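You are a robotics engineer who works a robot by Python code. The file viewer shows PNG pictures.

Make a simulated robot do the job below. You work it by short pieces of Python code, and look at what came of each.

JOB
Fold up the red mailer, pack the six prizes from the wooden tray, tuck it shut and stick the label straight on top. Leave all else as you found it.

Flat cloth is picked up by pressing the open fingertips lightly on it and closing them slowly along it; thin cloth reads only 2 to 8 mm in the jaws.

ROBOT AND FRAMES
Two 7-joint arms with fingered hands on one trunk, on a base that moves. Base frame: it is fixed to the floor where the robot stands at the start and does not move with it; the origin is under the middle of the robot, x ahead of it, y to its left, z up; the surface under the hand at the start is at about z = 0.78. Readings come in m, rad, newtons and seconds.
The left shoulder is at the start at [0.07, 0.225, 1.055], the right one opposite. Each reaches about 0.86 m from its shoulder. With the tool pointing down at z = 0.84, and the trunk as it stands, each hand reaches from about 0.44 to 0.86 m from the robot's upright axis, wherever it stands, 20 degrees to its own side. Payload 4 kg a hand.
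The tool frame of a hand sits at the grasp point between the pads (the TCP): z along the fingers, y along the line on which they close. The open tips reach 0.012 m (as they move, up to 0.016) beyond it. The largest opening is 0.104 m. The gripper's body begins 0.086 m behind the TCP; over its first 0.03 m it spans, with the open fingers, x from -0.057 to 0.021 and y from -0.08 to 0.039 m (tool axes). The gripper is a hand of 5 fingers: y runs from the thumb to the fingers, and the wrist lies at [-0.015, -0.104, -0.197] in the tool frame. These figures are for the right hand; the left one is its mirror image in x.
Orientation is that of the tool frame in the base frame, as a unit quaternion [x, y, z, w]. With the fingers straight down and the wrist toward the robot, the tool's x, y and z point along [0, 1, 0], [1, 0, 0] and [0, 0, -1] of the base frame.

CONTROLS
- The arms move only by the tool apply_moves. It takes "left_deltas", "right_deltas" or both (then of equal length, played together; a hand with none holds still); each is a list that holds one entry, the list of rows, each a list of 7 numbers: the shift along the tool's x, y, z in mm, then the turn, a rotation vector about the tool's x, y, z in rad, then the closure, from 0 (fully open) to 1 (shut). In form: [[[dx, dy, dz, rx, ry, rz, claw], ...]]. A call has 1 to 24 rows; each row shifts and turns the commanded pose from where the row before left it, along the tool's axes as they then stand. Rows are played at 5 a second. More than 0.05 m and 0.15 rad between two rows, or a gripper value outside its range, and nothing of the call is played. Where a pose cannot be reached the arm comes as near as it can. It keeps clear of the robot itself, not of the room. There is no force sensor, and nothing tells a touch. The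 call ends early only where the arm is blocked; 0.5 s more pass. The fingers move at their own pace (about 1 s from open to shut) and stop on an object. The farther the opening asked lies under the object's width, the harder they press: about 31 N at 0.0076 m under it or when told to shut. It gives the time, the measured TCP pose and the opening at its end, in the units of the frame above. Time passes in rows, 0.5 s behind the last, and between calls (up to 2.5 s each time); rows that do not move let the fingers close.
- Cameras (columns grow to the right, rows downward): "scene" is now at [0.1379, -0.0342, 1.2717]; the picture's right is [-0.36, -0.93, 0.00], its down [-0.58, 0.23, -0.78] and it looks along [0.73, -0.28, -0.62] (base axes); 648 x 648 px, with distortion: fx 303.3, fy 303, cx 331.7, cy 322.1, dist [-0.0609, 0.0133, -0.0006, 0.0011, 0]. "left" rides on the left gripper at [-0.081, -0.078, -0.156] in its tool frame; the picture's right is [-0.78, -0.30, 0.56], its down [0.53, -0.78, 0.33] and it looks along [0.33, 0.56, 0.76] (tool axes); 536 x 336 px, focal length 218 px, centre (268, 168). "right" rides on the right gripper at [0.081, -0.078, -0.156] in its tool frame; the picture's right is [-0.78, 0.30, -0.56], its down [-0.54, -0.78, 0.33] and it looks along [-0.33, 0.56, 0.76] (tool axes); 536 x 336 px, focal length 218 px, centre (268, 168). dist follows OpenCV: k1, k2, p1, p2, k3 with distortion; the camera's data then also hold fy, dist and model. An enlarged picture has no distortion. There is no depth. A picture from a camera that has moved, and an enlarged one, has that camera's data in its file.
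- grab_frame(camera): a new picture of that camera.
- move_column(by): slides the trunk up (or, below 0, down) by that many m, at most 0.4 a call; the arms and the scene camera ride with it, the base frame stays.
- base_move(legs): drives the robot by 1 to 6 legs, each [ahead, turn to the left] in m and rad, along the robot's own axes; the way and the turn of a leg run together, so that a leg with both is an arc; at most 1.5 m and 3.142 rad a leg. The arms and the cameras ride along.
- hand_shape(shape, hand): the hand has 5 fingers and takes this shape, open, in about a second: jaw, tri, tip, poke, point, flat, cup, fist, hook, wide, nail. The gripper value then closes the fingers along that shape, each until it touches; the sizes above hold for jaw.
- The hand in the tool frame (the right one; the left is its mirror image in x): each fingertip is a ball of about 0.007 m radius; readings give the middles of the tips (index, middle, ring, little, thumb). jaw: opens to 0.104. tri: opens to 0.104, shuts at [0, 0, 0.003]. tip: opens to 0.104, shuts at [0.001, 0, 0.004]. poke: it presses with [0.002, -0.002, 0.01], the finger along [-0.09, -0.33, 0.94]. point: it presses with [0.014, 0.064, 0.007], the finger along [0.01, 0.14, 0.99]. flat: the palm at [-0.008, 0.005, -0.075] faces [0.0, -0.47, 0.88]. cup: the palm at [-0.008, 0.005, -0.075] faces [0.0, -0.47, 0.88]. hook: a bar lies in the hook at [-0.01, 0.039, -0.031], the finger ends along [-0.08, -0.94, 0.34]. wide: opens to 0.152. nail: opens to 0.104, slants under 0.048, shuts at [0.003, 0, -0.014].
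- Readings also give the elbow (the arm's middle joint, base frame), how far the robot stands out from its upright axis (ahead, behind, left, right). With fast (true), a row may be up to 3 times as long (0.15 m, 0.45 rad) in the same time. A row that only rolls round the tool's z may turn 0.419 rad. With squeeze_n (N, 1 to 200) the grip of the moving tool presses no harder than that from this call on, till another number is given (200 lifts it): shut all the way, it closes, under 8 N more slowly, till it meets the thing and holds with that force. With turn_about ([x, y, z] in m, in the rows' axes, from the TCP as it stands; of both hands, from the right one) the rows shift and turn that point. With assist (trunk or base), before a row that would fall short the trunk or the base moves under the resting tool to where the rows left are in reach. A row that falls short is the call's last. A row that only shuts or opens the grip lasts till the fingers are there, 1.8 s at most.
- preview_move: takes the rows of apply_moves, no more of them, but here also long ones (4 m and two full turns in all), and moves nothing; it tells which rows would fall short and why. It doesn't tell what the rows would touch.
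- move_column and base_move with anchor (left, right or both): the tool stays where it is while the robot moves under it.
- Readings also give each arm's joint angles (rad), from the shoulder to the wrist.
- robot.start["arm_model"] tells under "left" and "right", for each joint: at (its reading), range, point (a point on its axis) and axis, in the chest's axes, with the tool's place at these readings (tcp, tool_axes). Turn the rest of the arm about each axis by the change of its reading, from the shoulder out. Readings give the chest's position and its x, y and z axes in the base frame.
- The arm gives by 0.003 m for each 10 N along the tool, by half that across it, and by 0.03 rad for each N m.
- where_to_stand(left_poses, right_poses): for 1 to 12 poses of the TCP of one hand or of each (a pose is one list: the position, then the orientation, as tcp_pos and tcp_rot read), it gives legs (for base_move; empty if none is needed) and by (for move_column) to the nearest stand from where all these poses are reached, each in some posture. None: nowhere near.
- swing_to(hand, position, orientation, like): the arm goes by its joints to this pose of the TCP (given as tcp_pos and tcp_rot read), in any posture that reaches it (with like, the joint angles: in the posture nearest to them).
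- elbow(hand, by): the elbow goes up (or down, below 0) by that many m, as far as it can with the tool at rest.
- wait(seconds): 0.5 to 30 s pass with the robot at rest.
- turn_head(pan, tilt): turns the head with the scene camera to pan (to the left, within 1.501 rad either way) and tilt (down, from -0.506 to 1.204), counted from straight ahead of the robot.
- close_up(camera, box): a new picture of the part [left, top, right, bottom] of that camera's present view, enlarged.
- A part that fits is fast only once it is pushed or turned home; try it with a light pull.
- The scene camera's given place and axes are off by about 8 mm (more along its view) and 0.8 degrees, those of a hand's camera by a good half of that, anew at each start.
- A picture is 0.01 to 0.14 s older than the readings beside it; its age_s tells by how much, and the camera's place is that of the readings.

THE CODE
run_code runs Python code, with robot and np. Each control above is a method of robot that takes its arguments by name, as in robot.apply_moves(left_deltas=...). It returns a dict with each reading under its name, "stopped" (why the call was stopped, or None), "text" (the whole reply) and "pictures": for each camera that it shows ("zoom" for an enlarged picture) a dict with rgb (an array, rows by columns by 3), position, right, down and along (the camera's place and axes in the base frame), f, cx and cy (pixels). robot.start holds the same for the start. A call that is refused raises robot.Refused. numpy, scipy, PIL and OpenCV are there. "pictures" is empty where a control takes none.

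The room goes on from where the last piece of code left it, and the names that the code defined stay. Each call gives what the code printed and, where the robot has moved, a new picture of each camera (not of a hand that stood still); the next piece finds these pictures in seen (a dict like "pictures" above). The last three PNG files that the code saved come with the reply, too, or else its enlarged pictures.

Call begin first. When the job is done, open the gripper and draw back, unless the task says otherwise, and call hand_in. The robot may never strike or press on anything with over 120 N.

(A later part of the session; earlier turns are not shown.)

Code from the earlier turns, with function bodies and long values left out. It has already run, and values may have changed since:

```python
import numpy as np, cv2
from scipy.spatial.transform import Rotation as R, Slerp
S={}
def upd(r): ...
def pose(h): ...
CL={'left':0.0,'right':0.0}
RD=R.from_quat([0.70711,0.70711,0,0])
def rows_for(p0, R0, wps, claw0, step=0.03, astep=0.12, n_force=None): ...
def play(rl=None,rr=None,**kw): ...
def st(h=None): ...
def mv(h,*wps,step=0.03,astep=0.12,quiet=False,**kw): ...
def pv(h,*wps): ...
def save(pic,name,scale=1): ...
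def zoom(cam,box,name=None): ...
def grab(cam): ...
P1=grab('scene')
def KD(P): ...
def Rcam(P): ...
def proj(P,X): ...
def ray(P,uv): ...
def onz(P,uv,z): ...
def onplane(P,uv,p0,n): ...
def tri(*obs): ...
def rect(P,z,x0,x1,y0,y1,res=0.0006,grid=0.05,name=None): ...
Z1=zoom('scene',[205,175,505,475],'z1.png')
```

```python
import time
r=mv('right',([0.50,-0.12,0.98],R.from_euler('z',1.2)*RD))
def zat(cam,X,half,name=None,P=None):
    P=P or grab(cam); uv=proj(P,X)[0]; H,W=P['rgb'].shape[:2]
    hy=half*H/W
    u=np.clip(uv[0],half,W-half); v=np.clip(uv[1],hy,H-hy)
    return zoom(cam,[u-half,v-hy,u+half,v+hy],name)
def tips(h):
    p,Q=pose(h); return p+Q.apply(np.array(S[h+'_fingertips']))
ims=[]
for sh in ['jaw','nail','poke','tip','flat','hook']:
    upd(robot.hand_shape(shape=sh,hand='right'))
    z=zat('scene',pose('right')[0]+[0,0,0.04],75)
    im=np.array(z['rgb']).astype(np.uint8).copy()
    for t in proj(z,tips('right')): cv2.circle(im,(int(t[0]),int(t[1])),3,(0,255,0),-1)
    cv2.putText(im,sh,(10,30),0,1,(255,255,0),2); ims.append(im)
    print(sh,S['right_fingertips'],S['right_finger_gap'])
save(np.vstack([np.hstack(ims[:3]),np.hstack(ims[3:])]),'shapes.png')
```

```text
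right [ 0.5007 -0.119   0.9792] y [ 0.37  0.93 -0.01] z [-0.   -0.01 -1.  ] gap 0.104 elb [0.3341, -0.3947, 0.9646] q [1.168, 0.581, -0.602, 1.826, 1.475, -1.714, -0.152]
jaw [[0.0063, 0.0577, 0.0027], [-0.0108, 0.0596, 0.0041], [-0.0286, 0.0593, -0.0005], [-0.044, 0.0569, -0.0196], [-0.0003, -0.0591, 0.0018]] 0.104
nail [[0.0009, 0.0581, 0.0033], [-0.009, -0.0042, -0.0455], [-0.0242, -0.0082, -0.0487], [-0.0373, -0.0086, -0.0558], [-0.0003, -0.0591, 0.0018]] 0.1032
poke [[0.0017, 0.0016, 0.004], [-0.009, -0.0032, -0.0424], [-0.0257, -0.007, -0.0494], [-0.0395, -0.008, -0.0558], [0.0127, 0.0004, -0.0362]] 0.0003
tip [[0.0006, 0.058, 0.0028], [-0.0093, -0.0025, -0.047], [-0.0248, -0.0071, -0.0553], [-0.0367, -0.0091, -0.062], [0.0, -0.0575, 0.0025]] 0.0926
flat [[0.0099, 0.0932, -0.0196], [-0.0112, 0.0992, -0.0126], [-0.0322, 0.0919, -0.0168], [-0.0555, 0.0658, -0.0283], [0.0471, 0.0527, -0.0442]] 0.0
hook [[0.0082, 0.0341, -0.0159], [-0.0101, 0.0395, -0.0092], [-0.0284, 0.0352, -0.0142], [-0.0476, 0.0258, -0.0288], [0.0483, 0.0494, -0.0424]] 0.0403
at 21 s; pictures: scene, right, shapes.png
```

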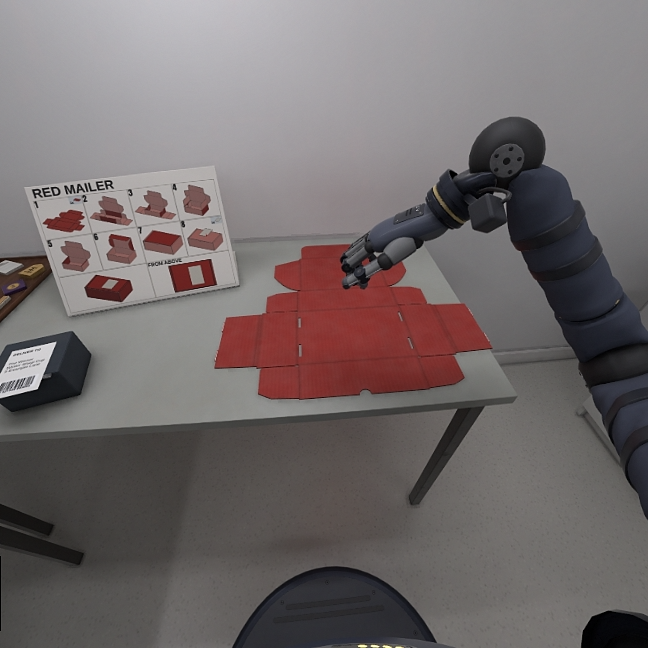

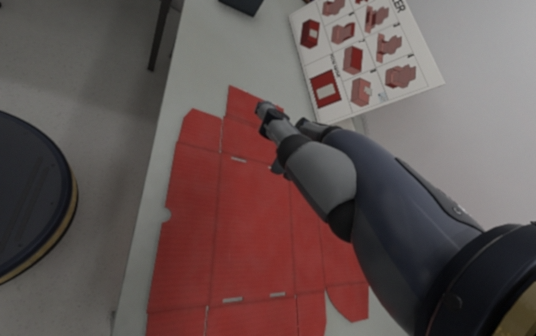

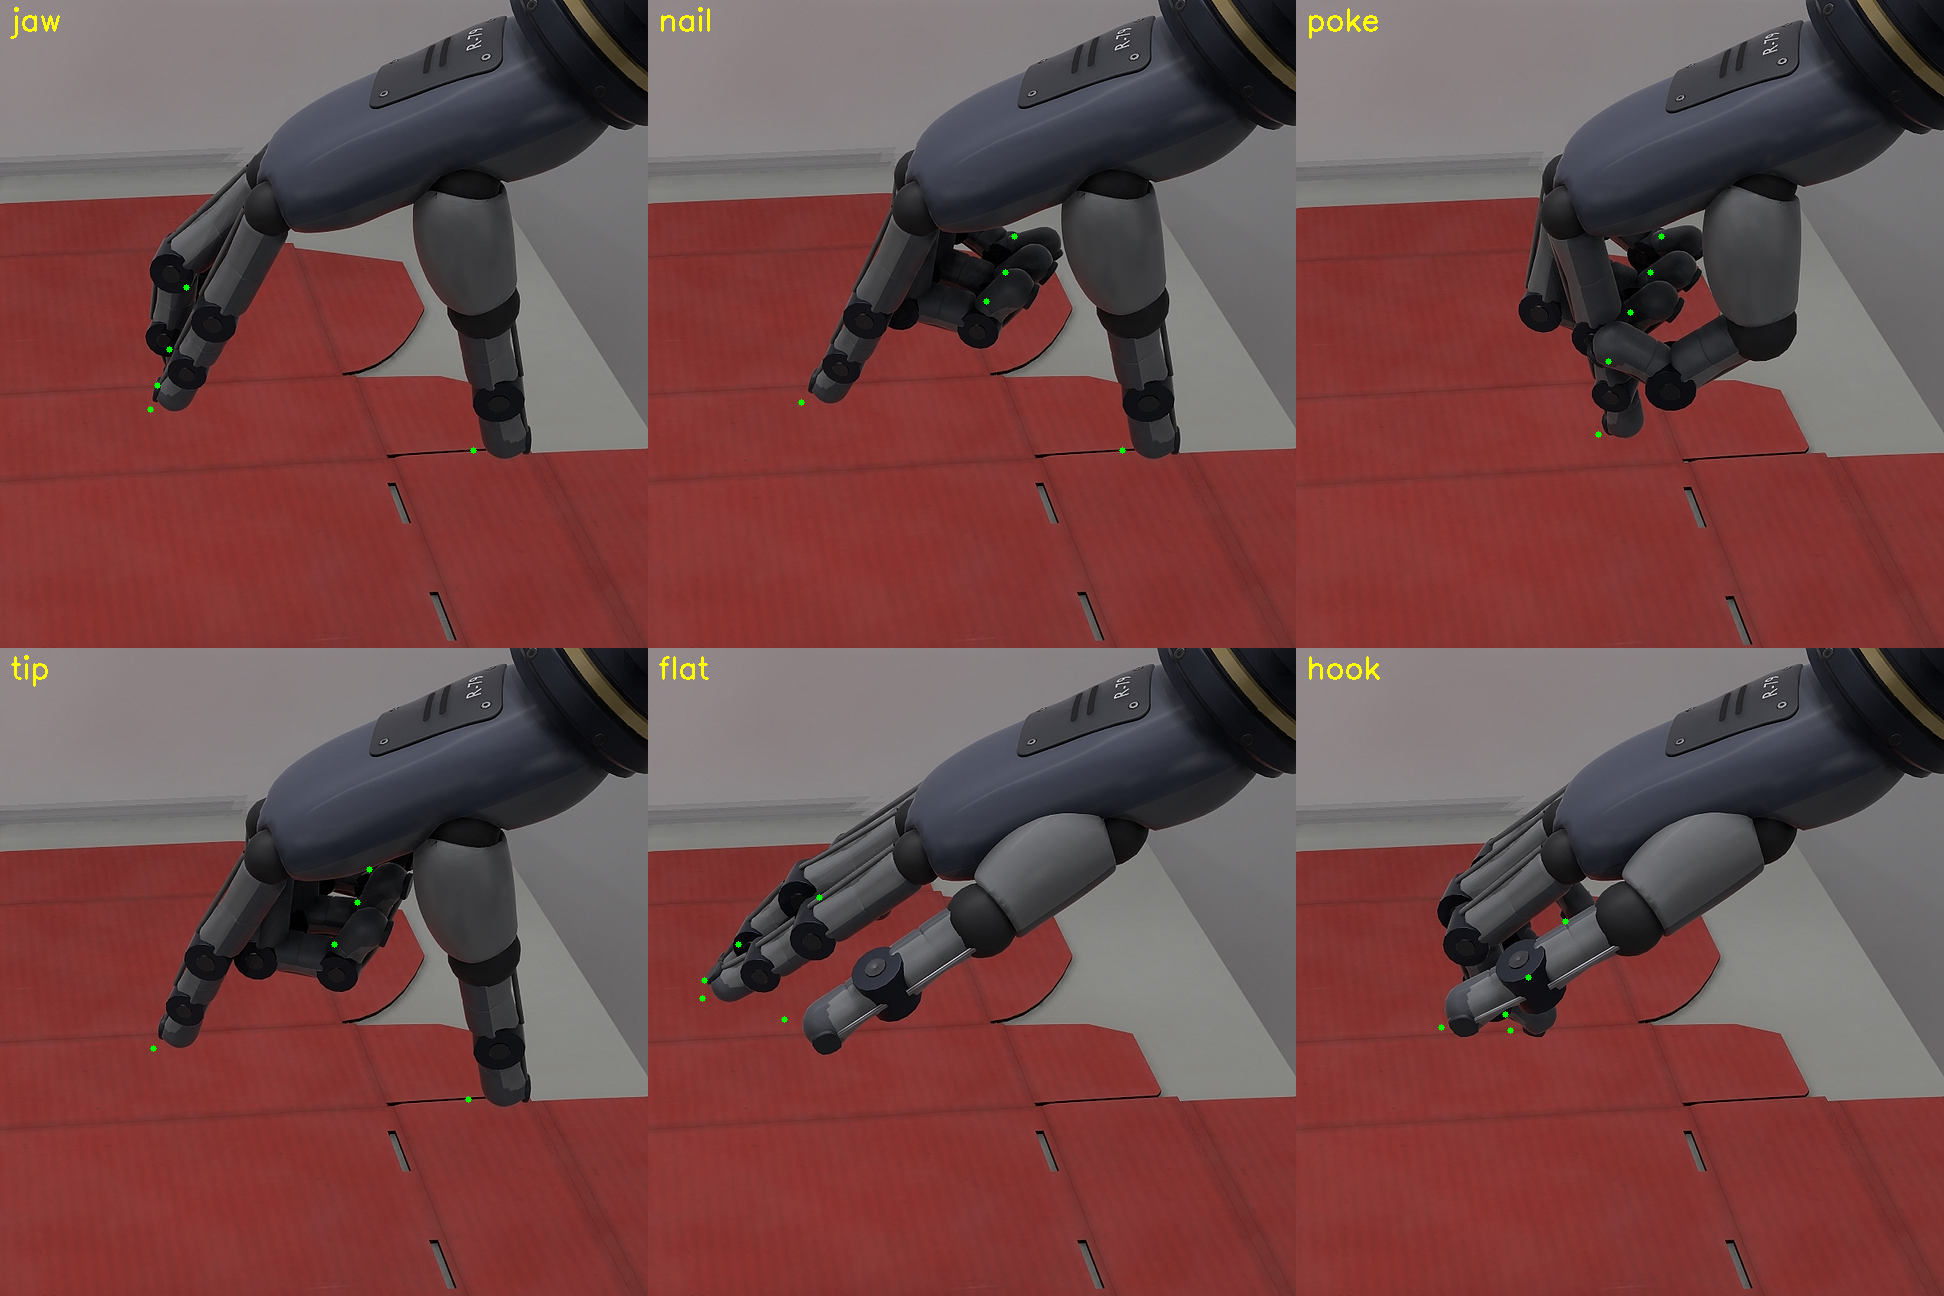

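```python
upd(robot.hand_shape(shape='nail',hand='right')); CL['right']=0
ims=[]
for c in [0.4,0.55,0.75,1.0]:
    mv('right',(None,None,c,1),(None,None,c,2),quiet=True)
    z=zat('scene',pose('right')[0]+[0,0,0.02],45)
    im=np.array(z['rgb']).astype(np.uint8).copy()
    cv2.putText(im,str(c),(10,30),0,1,(255,255,0),2); ims.append(im)
    print(c,S['right_fingertips'],S['right_finger_gap'])
save(np.vstack([np.hstack(ims[:2]),np.hstack(ims[2:])]),'shapes.png')
```

```text
0.4 [[-0.0004, 0.038, -0.0035], [-0.0094, -0.0036, -0.0481], [-0.025, -0.0075, -0.0551], [-0.0366, -0.008, -0.0617], [-0.0011, -0.0386, -0.0042]] 0.0616
0.55 [[0.0009, 0.0302, -0.0136], [-0.0094, -0.0036, -0.0481], [-0.025, -0.0075, -0.0551], [-0.0366, -0.008, -0.0617], [0.0008, -0.0314, -0.0149]] 0.0465
0.75 [[0.002, 0.0206, -0.0134], [-0.0094, -0.0036, -0.0481], [-0.025, -0.0075, -0.0551], [-0.0364, -0.0076, -0.0615], [0.002, -0.0206, -0.0147]] 0.0272
1.0 [[0.0048, 0.0029, -0.0136], [-0.008, -0.0041, -0.0499], [-0.0254, -0.0073, -0.0578], [-0.037, -0.0079, -0.0641], [0.0015, -0.007, -0.0146]] 0.0
at 29 s; pictures: scene, right, shapes.png
```

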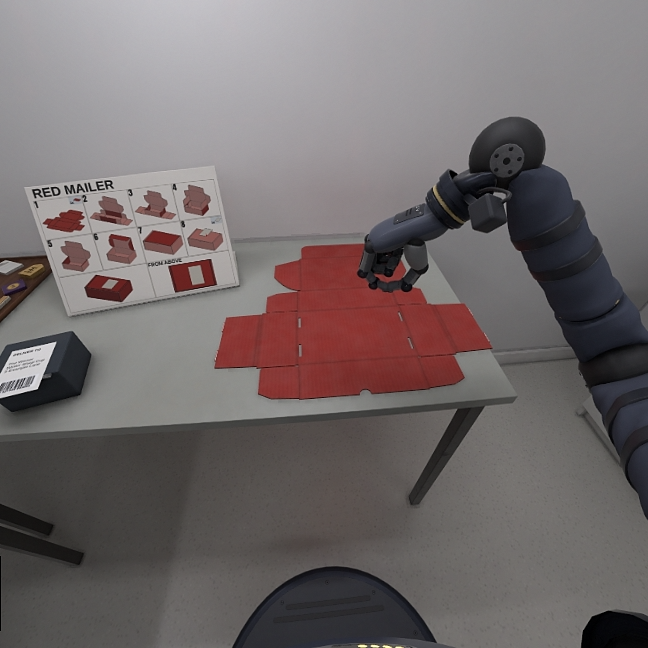

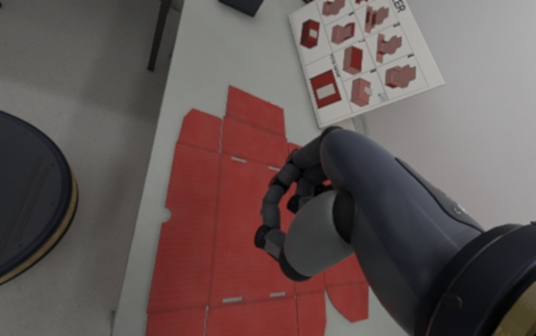

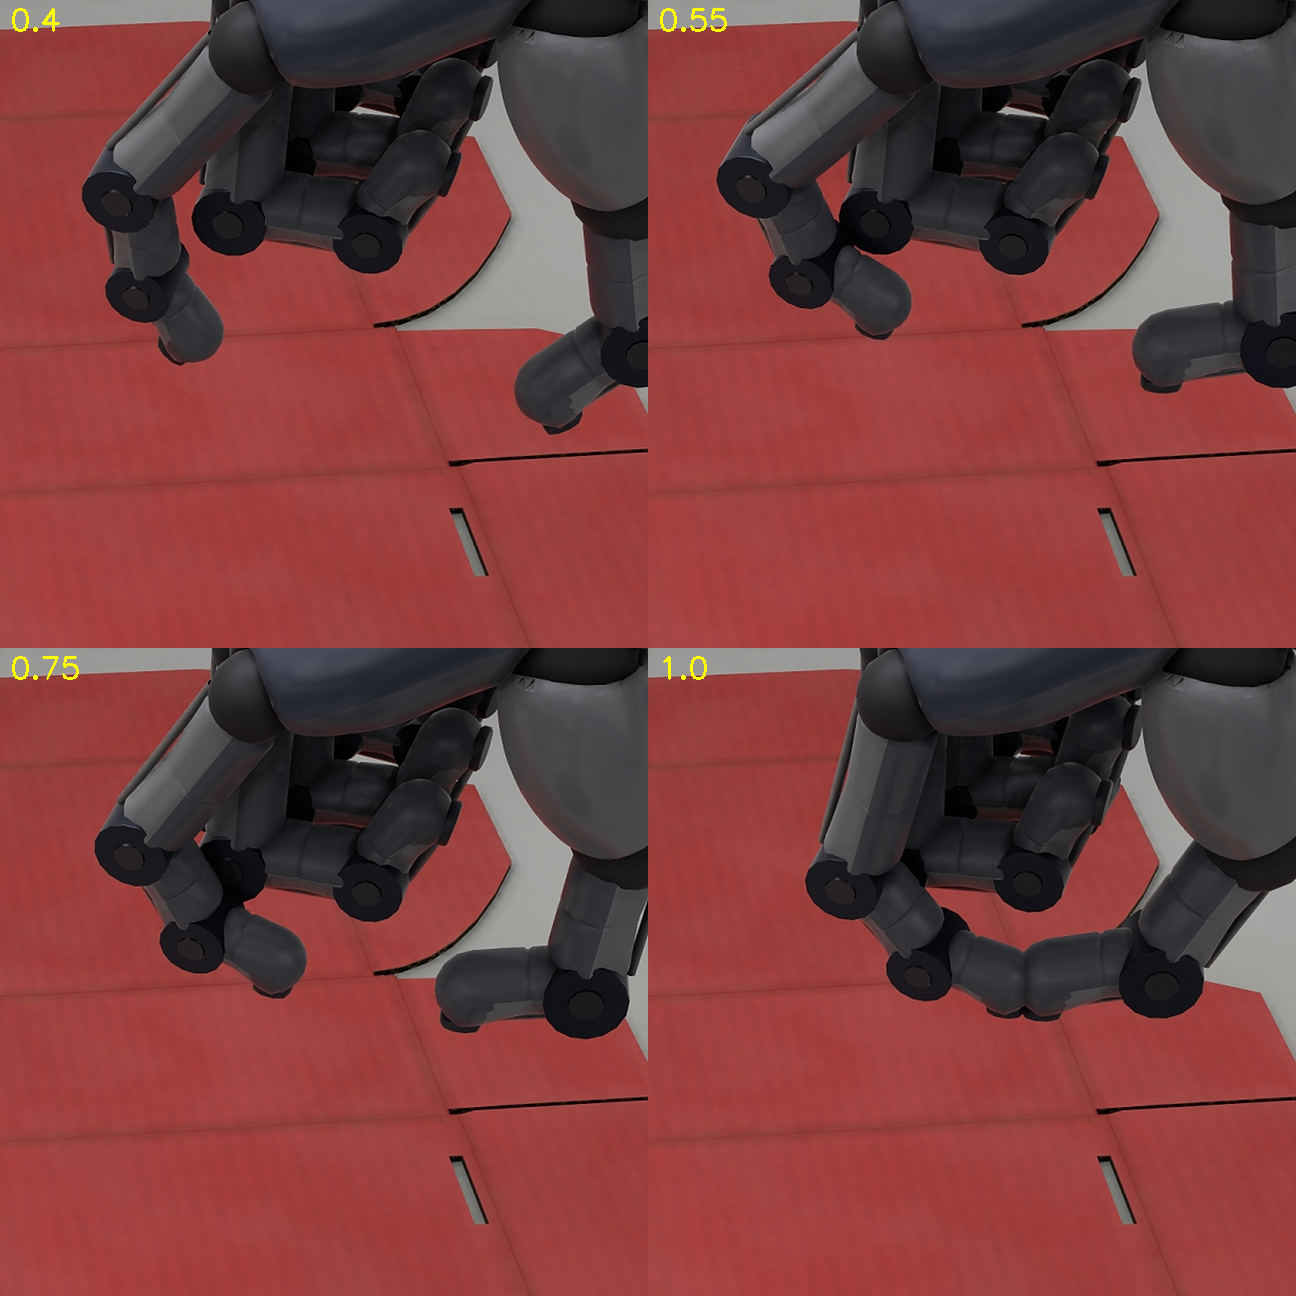

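```python
upd(robot.hand_shape(shape='poke',hand='right')); CL['right']=0
CAL=[]
def calshot(h):
    t=tips(h)[0]; P=grab('scene'); z=zat('scene',t,27,P=P)
    Hc=grab(h)
    CAL.append(dict(h=h,t=t,z=z,P=P,H=Hc,pose=pose(h)))
def Rz(a): return R.from_euler('z',a)
for p,a in [([0.48,-0.10,0.98],1.2),([0.50,-0.28,0.84],1.0),([0.70,-0.28,0.84],0.6),([0.72,-0.05,0.85],0.9),([0.50,-0.02,0.84],1.4),([0.66,-0.15,1.0],0.5)]:
    mv('right',(p,Rz(a)*RD)); calshot('right')
mv('right',([0.45,-0.5,1.0],Rz(0)*RD))
upd(robot.hand_shape(shape='poke',hand='left')); CL['left']=0
for p,a in [([0.48,0.10,0.98],-1.2),([0.52,0.12,0.84],-1.0),([0.68,0.05,0.85],-0.6),([0.55,-0.1,0.92],-1.0)]:
    mv('left',(p,Rz(a)*RD)); calshot('left')
mv('left',([0.45,0.4,1.02],RD))
ims=[]
for i,c in enumerate(CAL):
    im=np.array(c['z']['rgb']).astype(np.uint8); u,v=proj(c['z'],c['t'])[0]
    x0=int(u)-120+50;y0=int(v)-120-15; c['o']=(x0,y0)
    cr=np.ascontiguousarray(im[y0:y0+240,x0:x0+240]); cr=np.clip(cr*1.6,0,255).astype(np.uint8)
    cv2.circle(cr,(int(u)-x0,int(v)-y0),2,(0,255,0),-1); ims.append(cr)
save(np.vstack([np.hstack(ims[:5]),np.hstack(ims[5:])]),'cal.png')
```

```text
right [ 0.4799 -0.1003  0.9808] y [0.36 0.93 0.  ] z [ 0.  0. -1.] gap 0.0 elb [0.3341, -0.3934, 0.9618] q [1.159, 0.567, -0.607, 1.906, 1.473, -1.709, -0.073]
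right [ 0.503  -0.2825  0.8385] y [0.53 0.85 0.  ] z [-0.    0.01 -1.  ] gap 0.0 elb [0.1965, -0.4967, 0.918] q [0.634, 0.984, -0.389, 1.838, 1.494, -1.412, -0.485]
right [ 0.6995 -0.2782  0.8413] y [ 0.82  0.57 -0.01] z [-0.   -0.01 -1.  ] gap 0.0 elb [0.3333, -0.3906, 0.9445] q [1.089, 0.564, -0.6, 1.103, 1.089, -1.333, -0.387]
right [ 0.7225 -0.0514  0.8511] y [0.62 0.78 0.  ] z [ 0. -0. -1.] gap 0.0 elb [0.3908, -0.2488, 0.9736] q [1.258, 0.117, -0.712, 0.801, 1.038, -1.286, -0.482]
right [ 0.4982 -0.0188  0.8388] y [ 0.17  0.98 -0.  ] z [-0.  0. -1.] gap 0.0 elb [0.3294, -0.3334, 0.8793] q [0.911, 0.375, -0.742, 1.768, 1.239, -1.539, -0.372]
right [ 0.6583 -0.1506  0.9998] y [0.88 0.48 0.01] z [ 0.    0.01 -1.  ] gap 0.0 elb [0.3715, -0.3445, 0.9993] q [1.321, 0.405, -0.63, 1.365, 0.969, -1.649, 0.108]
right [ 0.4532 -0.5004  1.0011] y [ 1. -0.  0.] z [ 0. -0. -1.] gap 0.0 elb [0.1249, -0.5424, 0.9845] q [0.405, 1.274, 0.311, 1.82, 1.302, -1.695, 0.152]
left [0.4794 0.0983 0.9805] y [ 0.36 -0.93 -0.01] z [-0.    0.01 -1.  ] gap 0.0003 elb [0.3146, 0.4496, 1.0553] q [1.522, 0.798, -1.127, 1.902, 1.728, -1.33, -0.08]
left [0.521  0.1209 0.8402] y [ 0.54 -0.84  0.  ] z [ 0. -0. -1.] gap 0.0003 elb [0.2883, 0.4634, 0.9949] q [1.267, 0.864, -1.258, 1.892, 1.414, -1.054, -0.014]
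left [0.6801 0.0491 0.8491] y [ 0.83 -0.56 -0.  ] z [-0.  0. -1.] gap 0.0003 elb [0.3785, 0.3372, 1.0133] q [1.391, 0.389, -1.299, 1.253, 1.19, -1.084, 0.262]
left [ 0.5485 -0.0983  0.9218] y [ 0.54 -0.84 -0.  ] z [ 0.  0. -1.] gap 0.0003 elb [0.3972, 0.2801, 1.0357] q [1.487, 0.216, -1.271, 1.51, 1.295, -1.223, 0.272]
left [0.4523 0.4003 1.0171] y [ 1.   -0.01 -0.  ] z [-0.   -0.01 -1.  ] gap 0.0003 elb [0.1095, 0.554, 1.0674] q [1.499, 1.504, -0.976, 2.032, 1.485, -1.478, 0.517]
at 59 s; pictures: scene, right, left, cal.png
```

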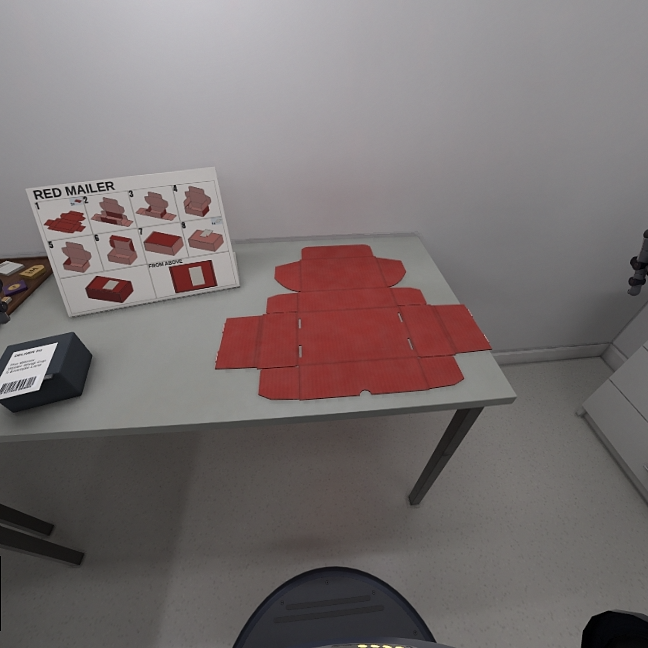

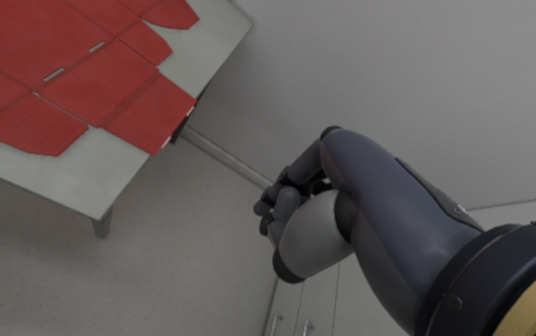

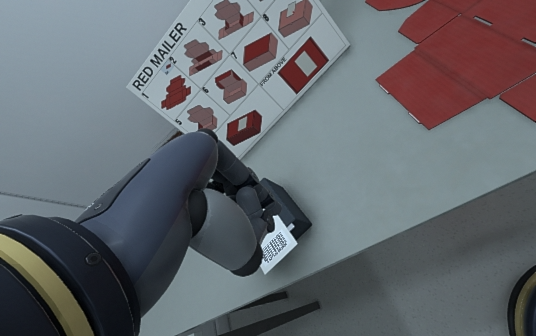

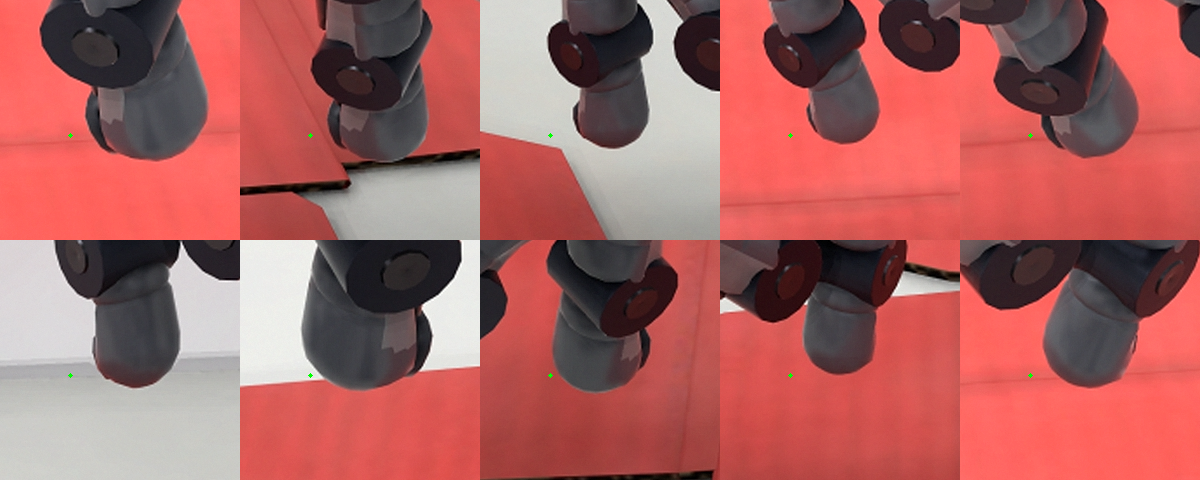

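```python
from scipy.optimize import least_squares
cen=[(155,107),(385,119),(613,114),(844,108),(1094,113),(137,344),(358,335),(596,349),(840,339),(1090,340)]
for i,c in enumerate(CAL):
    c['uv']=np.array([cen[i][0]-240*(i%5)+c['o'][0],cen[i][1]-240*(i//5)+c['o'][1]],float)
def corr(P,x):
    Q=dict(P); M=Rcam(P).T
    Q['position']=np.array(P['position'])+M@x[:3]; M2=M@R.from_rotvec(x[3:6]).as_matrix()
    Q['right'],Q['down'],Q['along']=M2[:,0],M2[:,1],M2[:,2]; return Q
def res(x):
    r=[(proj(corr(c['z'],x),c['t'])[0]-c['uv'])/6 for c in CAL]
    return np.r_[np.ravel(r),x[:3]/0.008,x[3:]/0.014]
o=least_squares(res,np.zeros(6)); xs=o.x; print(np.round(xs,4),np.round(o.fun[:20]*6,1))
def slots(P):
    im=np.asarray(P['rgb']).astype(float); red=(im[...,0]-im[...,1])/(im.sum(2)+1)
    return red
def slot_uv(P,X,rad=12):
    red=slots(P); u,v=proj(P,X)[0]; H,W=red.shape
    if not(rad<u<W-rad and rad<v<H-rad): return None
    m=(red<0.15).astype(np.uint8); n,lab,stt,cc=cv2.connectedComponentsWithStats(m)
    best=None
    for k in range(1,n):
        if 4<stt[k,4]<900 and np.hypot(*(cc[k]-[u,v]))<rad:
            if best is None or np.hypot(*(cc[k]-[u,v]))<np.hypot(*(best-[u,v])): best=cc[k]
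    return best
Zc=corr(Z1,xs)
SL=onz(Zc,[(206.5,319),(207.5,377),(418.5,305),(439.5,362)],0.78); print(SL)
OB=[]
for c in CAL:
    for k in range(4):
        uv=slot_uv(c['H'],SL[k])
        if uv is not None: OB.append((c['h'],c['H'],k,uv)); print(c['h'],k,np.round(uv,1),np.round(uv-proj(c['H'],SL[k])[0],1))
```

```text
[-0.0063  0.0027  0.0067 -0.0028 -0.0049 -0.0047] [-6.7 -3.9 -0.1  1.1  0.8 -1.5 -1.5 -0.9 -8.  -0.9  3.  -6.6  6.9  2.1
 -0.  -1.6 -2.3  6.2  6.6  6.7]
[[ 0.66127492  0.02331849  0.78      ]
 [ 0.5753312   0.02368319  0.78      ]
 [ 0.66230658 -0.21726769  0.78      ]
 [ 0.57385478 -0.21611028  0.78      ]]
right 1 [247.7 171.6] [-3.7 -1.8]
right 2 [286.5 307.2] [-4.  -1.7]
right 3 [243.  313.7] [-3.7 -0.7]
right 3 [275.6 163.3] [-2.8 -2.5]
right 2 [165.8 182.1] [-10.6  -1.2]
right 0 [153.9 159.9] [-9.3 -1.4]
right 0 [128.9 144. ] [-7.3 -1. ]
right 1 [ 60.6 167.2] [-11.    0.3]
right 2 [211.7 268.9] [-5.8  1.2]
right 3 [160.7 315.6] [-6.4  2.6]
left 1 [285.9 194.8] [0.9 0.1]
left 2 [253.5 110.1] [1.  0.7]
left 3 [282.2  97.2] [-0.1  0.9]
left 1 [275.1 142.1] [1.3 0.9]
left 0 [330.5 209.3] [0.7 2.1]
left 1 [423.6 258.7] [2.5 1.9]
left 2 [429.4  18.3] [-1.7  4.4]
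left 0 [249.1 299.7] [ 2.  -1.6]
left 1 [300.6 321.3] [ 2.5 -2.4]
left 2 [274.2 153.8] [1.4 0.2]
left 3 [318.8 149.9] [ 0.1 -0.5]
at 59 s; pictures: none, as the robot has not moved
```

```python
OBS=[(h,P,k,uv,1.0) for h,P,k,uv in OB]
for c in CAL:
    for k in range(4):
        uv=slot_uv(corr(c['P'],xs),SL[k],4)
        if uv is not None: OBS.append(('scene',c['P'],k,uv,0.5))
ix={'scene':0,'right':6,'left':12}
def res(x):
    L=x[18:].reshape(-1,3)
    r=[(proj(corr(c['z'],x[:6]),c['t'])[0]-c['uv'])/6 for c in CAL]
    r+=[w*(proj(corr(P,x[ix[h]:ix[h]+6]),L[k])[0]-uv)/0.7 for h,P,k,uv,w in OBS]
    return np.r_[np.ravel(r),x[:3]/0.008,x[3:6]/0.014,x[6:9]/0.005,x[9:12]/0.008,x[12:15]/0.005,x[15:18]/0.008,(L[:,2]-L[:,2].mean())/0.0005]
o=least_squares(res,np.r_[xs,np.zeros(12),SL.ravel()],loss='soft_l1'); X=o.x
print(np.round(X[:18].reshape(3,6),4)); print(np.round(X[18:].reshape(-1,3),4)); print(np.round(o.fun[:20+2*len(OB)],1))
print(np.round(np.sqrt(np.diag(np.linalg.inv(o.jac.T@o.jac))),4))
```

```text
[[-0.0067  0.0021  0.0059 -0.0041 -0.0041 -0.0058]
 [ 0.0027 -0.0032  0.0005 -0.0051  0.0066 -0.0026]
 [-0.002  -0.0023 -0.0094 -0.0032  0.0009  0.0045]]
[[ 0.6564  0.0246  0.786 ]
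 [ 0.5699  0.0247  0.7861]
 [ 0.6571 -0.2132  0.7858]
 [ 0.5705 -0.2132  0.786 ]]
[-1.3 -0.4 -0.7  0.2 -0.2 -0.2 -0.4 -0.3 -1.5 -0.4  0.4 -0.9  1.5  0.3
  0.  -0.6 -0.4  0.8  0.9  1.2  0.   0.3  0.5  0.3  0.4  0.2 -0.4  0.
 -0.  -0.1  0.1 -0.1  0.2  0.2 -0.3 -0.  -0.2 -0.2 -0.1 -0.5  0.8 -1.4
 -0.3 -0.3  0.2 -0.7  0.6 -1.   0.1 -0.6 -1.9 -0.5  0.6  0.   0.3  1.4
  0.   1.8 -0.6  1.8 -0.2  2.1]
[0.0026 0.0018 0.0015 0.0033 0.0041 0.0022 0.0015 0.0014 0.0018 0.0036
 0.0037 0.0033 0.0015 0.0016 0.0017 0.0041 0.0038 0.003  0.0014 0.0008
 0.0016 0.0013 0.0008 0.0015 0.0013 0.0008 0.0016 0.0012 0.0008 0.0015]
at 59 s; pictures: none, as the robot has not moved
```

```python
MOUNT={'scene':X[0:6].copy(),'right':X[6:12].copy(),'left':X[12:18].copy()}
def zoom(cam,box,name=None):
    r=robot.close_up(camera=cam,box=[int(b) for b in box]); z=corr(r['pictures']['zoom'],MOUNT[cam])
    if name: save(z,name)
    return z
def grab(cam):
    r=robot.grab_frame(camera=cam); return corr(r['pictures'][cam],MOUNT[cam])
CMD={h:pose(h) for h in('left','right')}
def sync(h,g=1.0):
    p,Q=CMD[h]; pm,Qm=pose(h)
    CMD[h]=(p+g*(pm-p),Q*R.from_rotvec(g*(Q.inv()*Qm).as_rotvec()))
def adv(h,rows):
    p,Q=CMD[h]
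    for r in rows:
        p=p+Q.apply(np.array(r[:3])/1000); Q=Q*R.from_rotvec(r[3:6])
    CMD[h]=(p,Q)
def st(h=None):
    for k in ([h] if h else ['left','right']):
        p,Q=pose(k); M=Q.as_matrix()
        print(k,np.round(p,4),'err mm',np.round((p-CMD[k][0])*1000,1),'rot',round((CMD[k][1].inv()*Q).magnitude(),3),'gap',S[k+'_finger_gap'],'q',np.round(S[k+'_joint angles'],2))
def mv2(L=None,Rr=None,step=0.03,astep=0.12,quiet=False,g=0.0,**kw):
    rl=rows_for(*CMD['left'],L,CL['left'],step,astep)[0] if L else None
    rr=rows_for(*CMD['right'],Rr,CL['right'],step,astep)[0] if Rr else None
    r=play(rl,rr,**kw)
    for h,rows in(('left',rl),('right',rr)):
        if rows:
            adv(h,rows)
            if not quiet or r.get('stopped'): st(h)
            if r.get('stopped'): sync(h,1.0)
            elif g: sync(h,g)
    return r
def mv(h,*wps,**kw):
    return mv2(**{'L' if h=='left' else 'Rr':list(wps)},**kw)
def fr(h,*wps,**kw): return mv(h,*wps,g=0.3,**kw)
def pv(h,*wps):
    rows,c=rows_for(*CMD[h],wps,CL[h],0.3,0.8)
    r=robot.preview_move(**{h+'_deltas':[[list(map(float,x)) for x in rows]]})
    print(r['text']); return r
def shape(h,s):
    upd(robot.hand_shape(shape=s,hand=h)); CL[h]=0.0
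def column(by,**kw):
    r=upd(robot.move_column(by=by,**kw)); sync('left'); sync('right'); return r
mv2([([0.30,0.48,1.02],Rz(0.5)*RD)],[([0.32,-0.52,1.02],Rz(-0.5)*RD)],g=0.3)
upd(robot.turn_head(pan=-0.15,tilt=0.2))
column(-0.40); st()
P=grab('scene'); print(P['position'])
G1=zat('scene',[0.55,0.08,0.785],75,'g1.png',P); G2=zat('scene',[0.55,-0.28,0.785],75,'g2.png',P)
```

```text
left [0.3017 0.4806 1.0202] err mm [1.7 0.6 0.2] rot 0.005 gap 0.0003 q [ 1.58  2.   -0.93  2.29  1.54 -1.61  0.77]
right [ 0.3186 -0.5199  1.0215] err mm [-1.4  0.1  1.5] rot 0.008 gap 0.0 q [-0.33  1.24  1.26  2.15  1.26 -2.01  0.56]
left [0.3009 0.4816 0.6201] err mm [0. 0. 0.] rot 0.0 gap 0.0003 q [ 1.6   2.   -0.94  2.29  1.54 -1.61  0.76]
right [ 0.3194 -0.5206  0.6232] err mm [0. 0. 0.] rot 0.0 gap 0.0 q [-0.33  1.24  1.26  2.15  1.26 -2.01  0.56]
[ 0.15855666 -0.00935752  0.91794106]
at 68 s; pictures: scene, right, left, g1.png, g2.png
```

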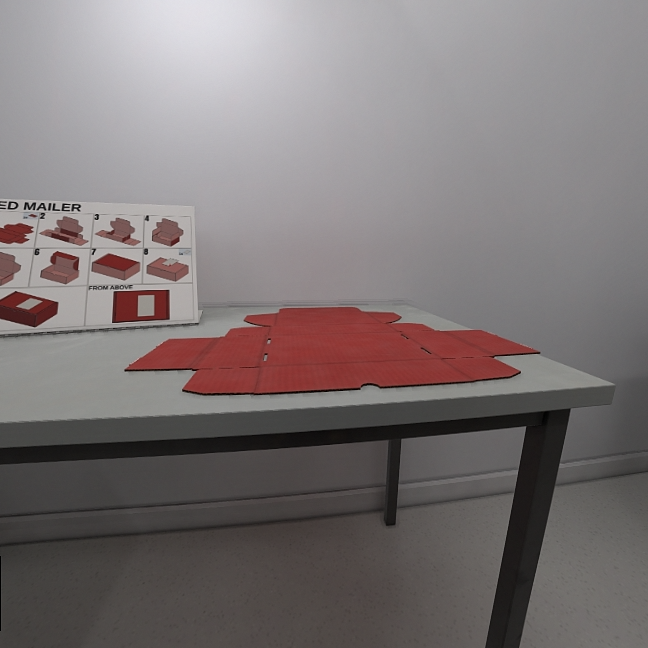

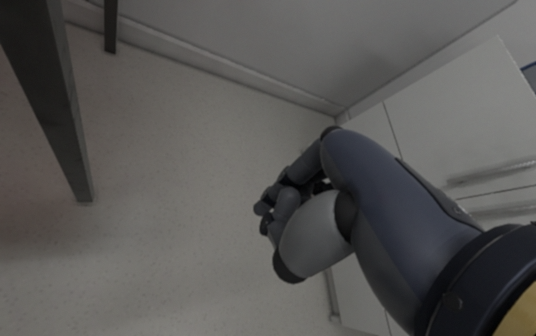

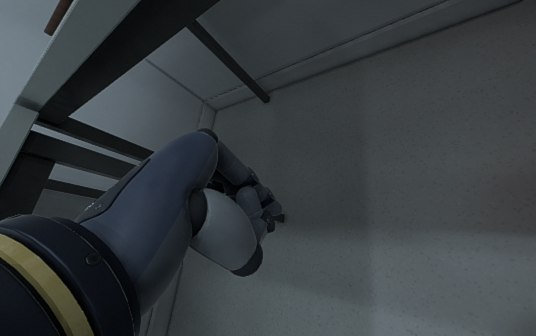

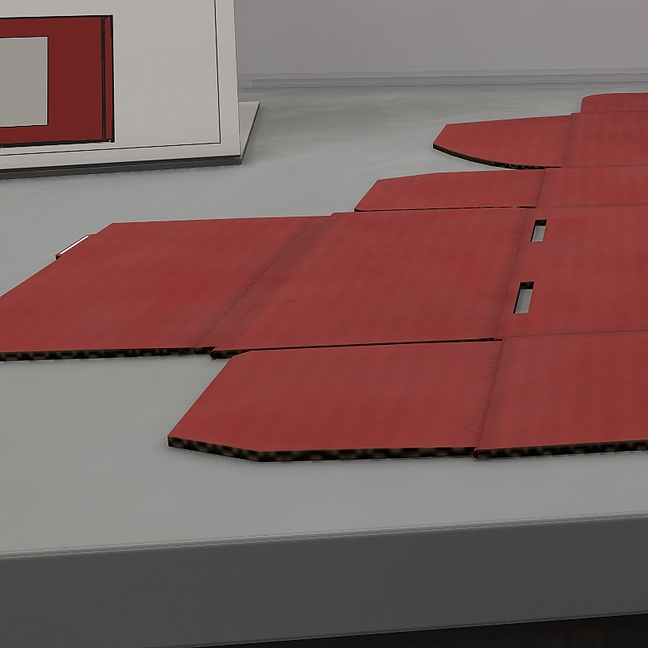

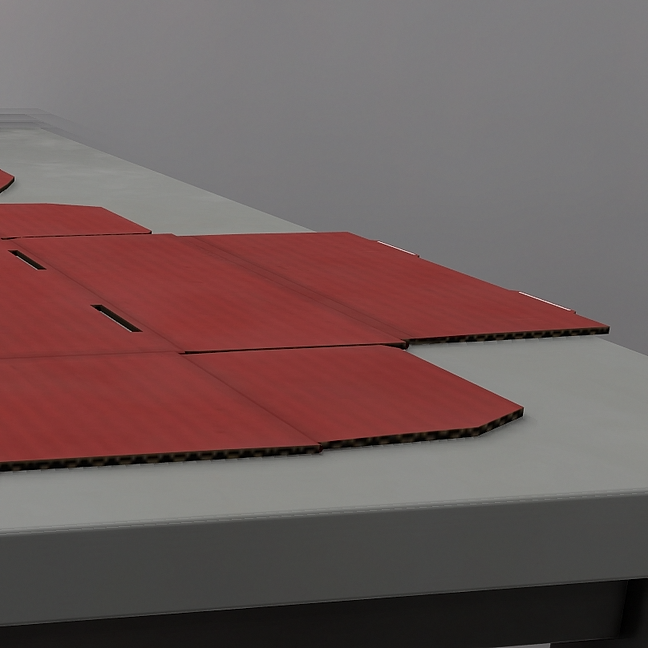

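```python
Zc=corr(Z1,MOUNT['scene']); P1c=corr(P1,MOUNT['scene'])
for n,a,G,b in [('FL ear',(118,468),G1,(167,436)),('F wall L',(206,478),G1,(474,449)),('F wall R',(480,457),G2,(320,444)),('FR ear',(554,435),G2,(523,407)),('R inner',(614,373),G2,(609,326)),('L wing',(153,224),G1,(433,144)),('slot',(207.5,377),G1,(524,297)),('BL ear',(136,294),G1,(355,208)),('L inner back',(51,308),G1,(112,223)),('L side front',(114,412),G1,(211,352)),('BR ear',(473,276),G2,(151,231))]:
    Xp,e=tri((Zc,a),(G,b)); print(n,np.round(Xp,4),e)
print(tri((P1c,(516.5,397)),(P,(614.5,385))))
column(0.40); upd(robot.turn_head(pan=-0.1,tilt=0.75))
rect(Zc,0.786,0.4,1.1,-0.42,0.22,name='r1.png');
```

```text
FL ear [0.4718 0.1043 0.7835] [0.0004, 0.0004]
F wall L [0.4548 0.0274 0.7831] [0.0007, 0.0007]
F wall R [ 0.4547 -0.2185  0.7828] [0.0004, 0.0004]
FR ear [ 0.4715 -0.2946  0.7832] [0.0003, 0.0003]
R inner [ 0.5402 -0.3872  0.783 ] [0.0003, 0.0003]
L wing [0.8463 0.0905 0.7827] [0.0004, 0.0004]
slot [0.5715 0.0237 0.7837] [0.0003, 0.0003]
BL ear [0.707  0.104  0.7828] [0.0007, 0.0007]
L inner back [0.6908 0.1968 0.7835] [0.0001, 0.0001]
L side front [0.5369 0.1135 0.7816] [0.0001, 0.0001]
BR ear [ 0.7039 -0.2942  0.7828] [0.0004, 0.0004]
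(array([ 0.42040736, -0.37797177,  0.78005193]), [0.0005, 0.0005])
at 74 s; pictures: scene, right, left, r1.png
```

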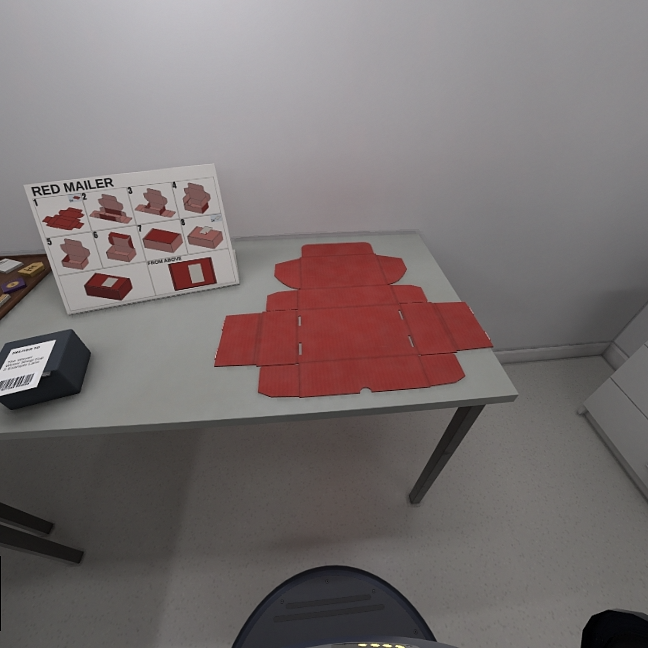

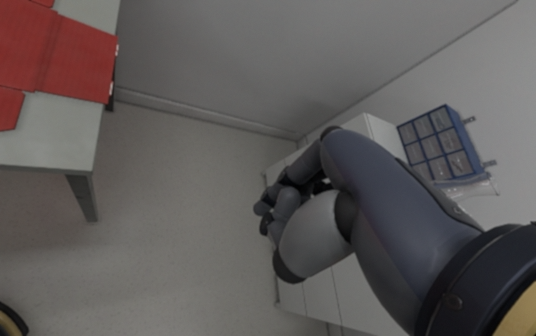

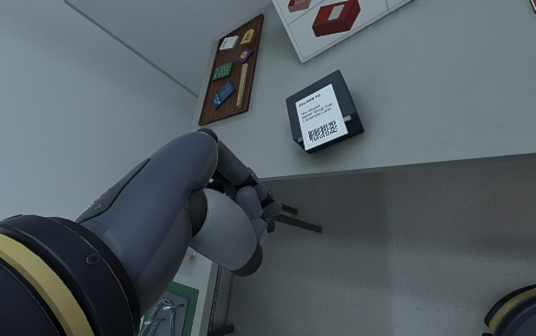

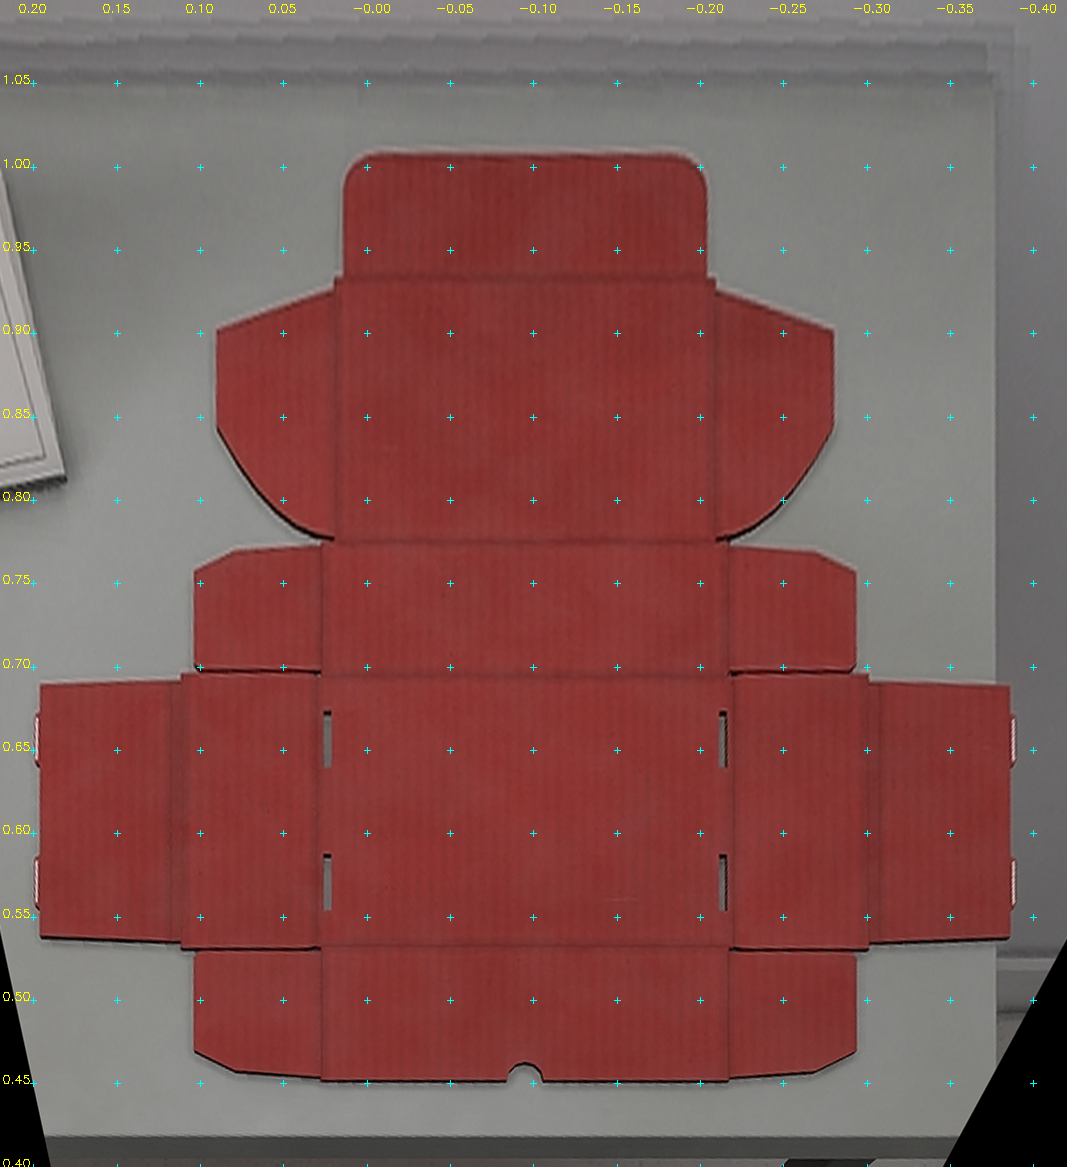

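```python
def Ori(yaw=0,pitch=0,roll=0):
    # degrees; pitch>0: fingers lean toward tool +y heading; roll>0: fingers lean to the left of heading
    return R.from_euler('z',yaw,degrees=True)*R.from_euler('y',-pitch,degrees=True)*R.from_euler('x',roll,degrees=True)*RD
def at(Xw,Q,pt): return np.array(Xw,float)-Q.apply(np.array(pt,float))
POKE={'right':np.array([0.0017,0.001,0.004]),'left':np.array([-0.0017,0.001,0.004])}
shape('right','nail')
QL=Ori(-60,0)
mv2([([0.5,0.2,1.0],QL),(at([0.66,0.0,0.83],QL,POKE['left']),QL)],[([0.42,-0.3,0.95],Ori(0,20),0.4),([0.47,-0.17,0.84],Ori(0,20),0.4)],g=0.5)
print(S['right_fingertips'],S['left_fingertips'])
for z in [0.80,0.795,0.792,0.790,0.788,0.786]:
    mv('left',(at([0.66,0.0,z],QL,POKE['left']),QL),quiet=True)
    print(z,np.round((pose('left')[0]-CMD['left'][0])*1000,1),np.round(tips('left')[0],4),S['left_fingertips'][0],S['chest position'])
```

```text
left [0.4088 0.3307 1.0089] err mm [-252.2  329.   174.9] rot 0.712 gap 0.0003 q [ 1.52  1.53 -0.95  2.2   1.68 -1.42  0.38]
right [ 0.393  -0.366   0.9739] err mm [ -77.  -196.   133.9] rot 0.183 gap 0.0718 q [-0.42  1.3   0.98  2.51  1.18 -1.5   0.83]
[[0.0006, 0.0357, 0.0043], [-0.0089, -0.0042, -0.0492], [-0.0263, -0.0067, -0.0563], [-0.0364, -0.0076, -0.0628], [0.0001, -0.0383, 0.0039]] [[-0.0016, 0.0002, 0.0029], [0.0085, -0.0036, -0.0468], [0.0248, -0.0073, -0.0555], [0.0381, -0.009, -0.0621], [-0.0061, -0.0027, -0.0404]]
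0.8 [-75.2 221.1  87.1] [0.5849 0.2214 0.8882] [-0.0016, 0.0002, 0.0029] [-0.001, 0.0001, 1.0561]
0.795 [-75.6 219.4  87.1] [0.5845 0.2197 0.8832] [-0.0016, 0.0002, 0.0029] [-0.001, 0.0002, 1.0561]
0.792 [-75.4 218.8  86.5] [0.5847 0.2191 0.8796] [-0.0016, 0.0002, 0.0029] [-0.0009, 0.0002, 1.0561]
0.79 [-75.6 219.4  86.2] [0.5846 0.2197 0.8773] [-0.0016, 0.0002, 0.0029] [-0.001, 0.0002, 1.0561]
0.788 [-75.9 219.7  87.2] [0.5843 0.22   0.8763] [-0.0016, 0.0002, 0.0029] [-0.0009, 0.0002, 1.0561]
0.786 [-76.6 219.3  87.7] [0.5836 0.2196 0.8748] [-0.0016, 0.0002, 0.0029] [-0.0009, 0.0002, 1.0561]
at 82 s; pictures: scene, right, left
```

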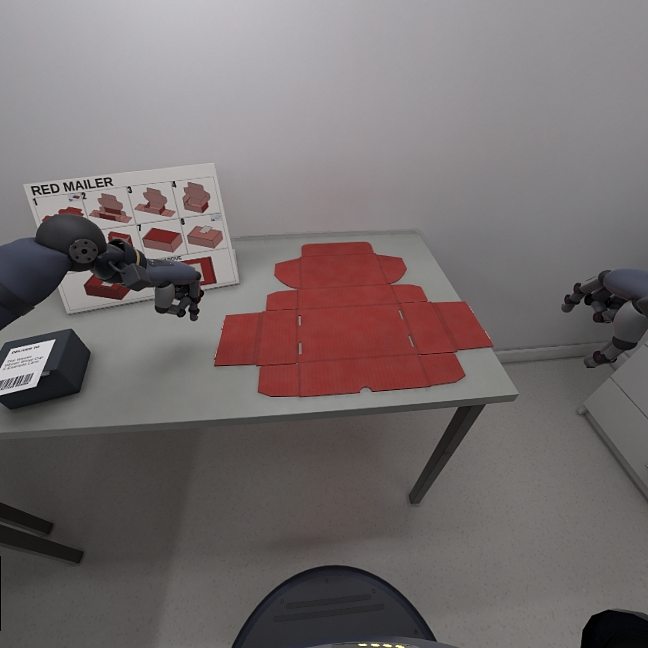

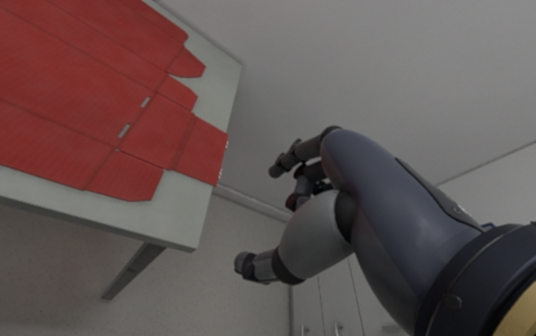

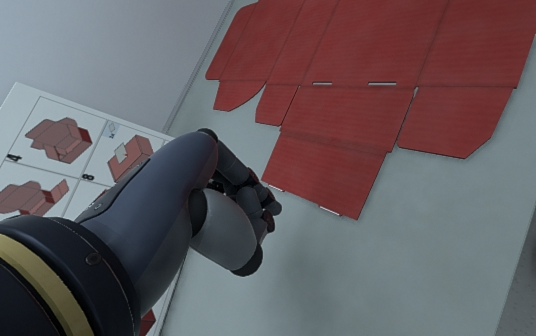

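```python
sync('left');sync('right')
class Short(Exception): pass
LAST={}
def play(rl=None,rr=None,tol=0.012,**kw):
    n=max(len(rl or []),len(rr or []))
    if rl and len(rl)<n: rl=rl+[[0]*6+[rl[-1][6]]]*(n-len(rl))
    if rr and len(rr)<n: rr=rr+[[0]*6+[rr[-1][6]]]*(n-len(rr))
    for i in range(0,n,24):
        a={}
        if rl: a['left_deltas']=[[list(map(float,x)) for x in rl[i:i+24]]]
        if rr: a['right_deltas']=[[list(map(float,x)) for x in rr[i:i+24]]]
        r=upd(robot.apply_moves(**a,**kw)); LAST['r']=r
        bad=bool(r.get('stopped'))
        extra=[l for l in r['text'].split('\n') if not l.startswith(('clock','left_','right_','trunk travel','robot x','stands out','chest','head pan','left joints allow','right joints allow'))]
        if extra: print('MSG',extra)
        for h,rows in(('left',rl),('right',rr)):
            if rows:
                adv(h,rows[i:i+24]); CL[h]=rows[min(i+23,n-1)][6]
                if np.linalg.norm(pose(h)[0]-CMD[h][0])>tol or (CMD[h][1].inv()*pose(h)[1]).magnitude()>0.08: bad=True
        if any('short' in l for l in extra): bad=True
        if bad:
            st()
            for h,rows in(('left',rl),('right',rr)):
                if rows: sync(h)
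            raise Short()
    return r
def mv2(L=None,Rr=None,step=0.03,astep=0.12,quiet=False,g=0.0,**kw):
    rl=rows_for(*CMD['left'],L,CL['left'],step,astep)[0] if L else None
    rr=rows_for(*CMD['right'],Rr,CL['right'],step,astep)[0] if Rr else None
    r=play(rl,rr,**kw)
    for h,rows in(('left',rl),('right',rr)):
        if rows:
            if not quiet: st(h)
            if g: sync(h,g)
    return r
AM=robot.start['arm_model']
def fk(h,q):
    m=AM[h]; Rt=np.eye(3); t=np.zeros(3); pts=[]
    for i in range(7):
        a=np.array(m['axis'][i]); p=np.array(m['point'][i]); pts.append(Rt@p+t)
        Ri=R.from_rotvec(a/np.linalg.norm(a)*(q[i]-m['at'][i])).as_matrix()
        t=Rt@(p-Ri@p)+t; Rt=Rt@Ri
    return Rt@np.array(m['tcp'])+t, Rt@np.array(m['tool_axes']).T, pts
for h in('left','right'):
    p,M,pts=fk(h,S[h+'_joint angles']); print(p+S['chest position'],S[h+'_tcp_pos'],np.linalg.norm(pts[3]-pts[1]),np.linalg.norm(pts[5]-pts[3]))
fr('left',(CMD['left'][0]+[-0.03,0,0.05],None))
column(0.15,anchor='both'); st()
pv('right',([0.47,-0.17,0.84],Ori(0,20),0.4));
```

```text
[0.5836473  0.22143903 0.87951713] [0.5844, 0.221, 0.8777] 0.3306495885572206 0.31053823590361895
[ 0.39252061 -0.36670315  0.97541483] [0.3931, -0.366, 0.9739] 0.3306207299058779 0.3105832328276632
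left [0.5527 0.2198 0.929 ] err mm [-1.7 -1.2  1.3] rot 0.0 gap 0.0003 q [ 1.42  1.01 -1.15  1.83  1.49 -1.23  0.11]
left [0.5525 0.2197 0.9292] err mm [0. 0. 0.] rot 0.0 gap 0.0003 q [ 1.4   1.01 -1.14  1.83  1.48 -1.22  0.1 ]
right [ 0.3954 -0.3664  0.9753] err mm [0. 0. 0.] rot 0.0 gap 0.0728 q [-0.45  1.28  0.98  2.51  1.16 -1.48  0.82]
right hand would fall short: row 1 (row 1: joint 4 at its end (1 is at the shoulder); short by 0.246 m and 0.175 rad; another posture of the arm reaches the last pose; with assist the robot looks for a place from which the rows are in reach)
right fingertips at the last pose, as now bent (base frame): [[0.509, -0.171, 0.85], [0.448, -0.18, 0.882], [0.442, -0.196, 0.888], [0.439, -0.208, 0.894], [0.427, -0.171, 0.821]]
at 84 s; pictures: scene, left
```

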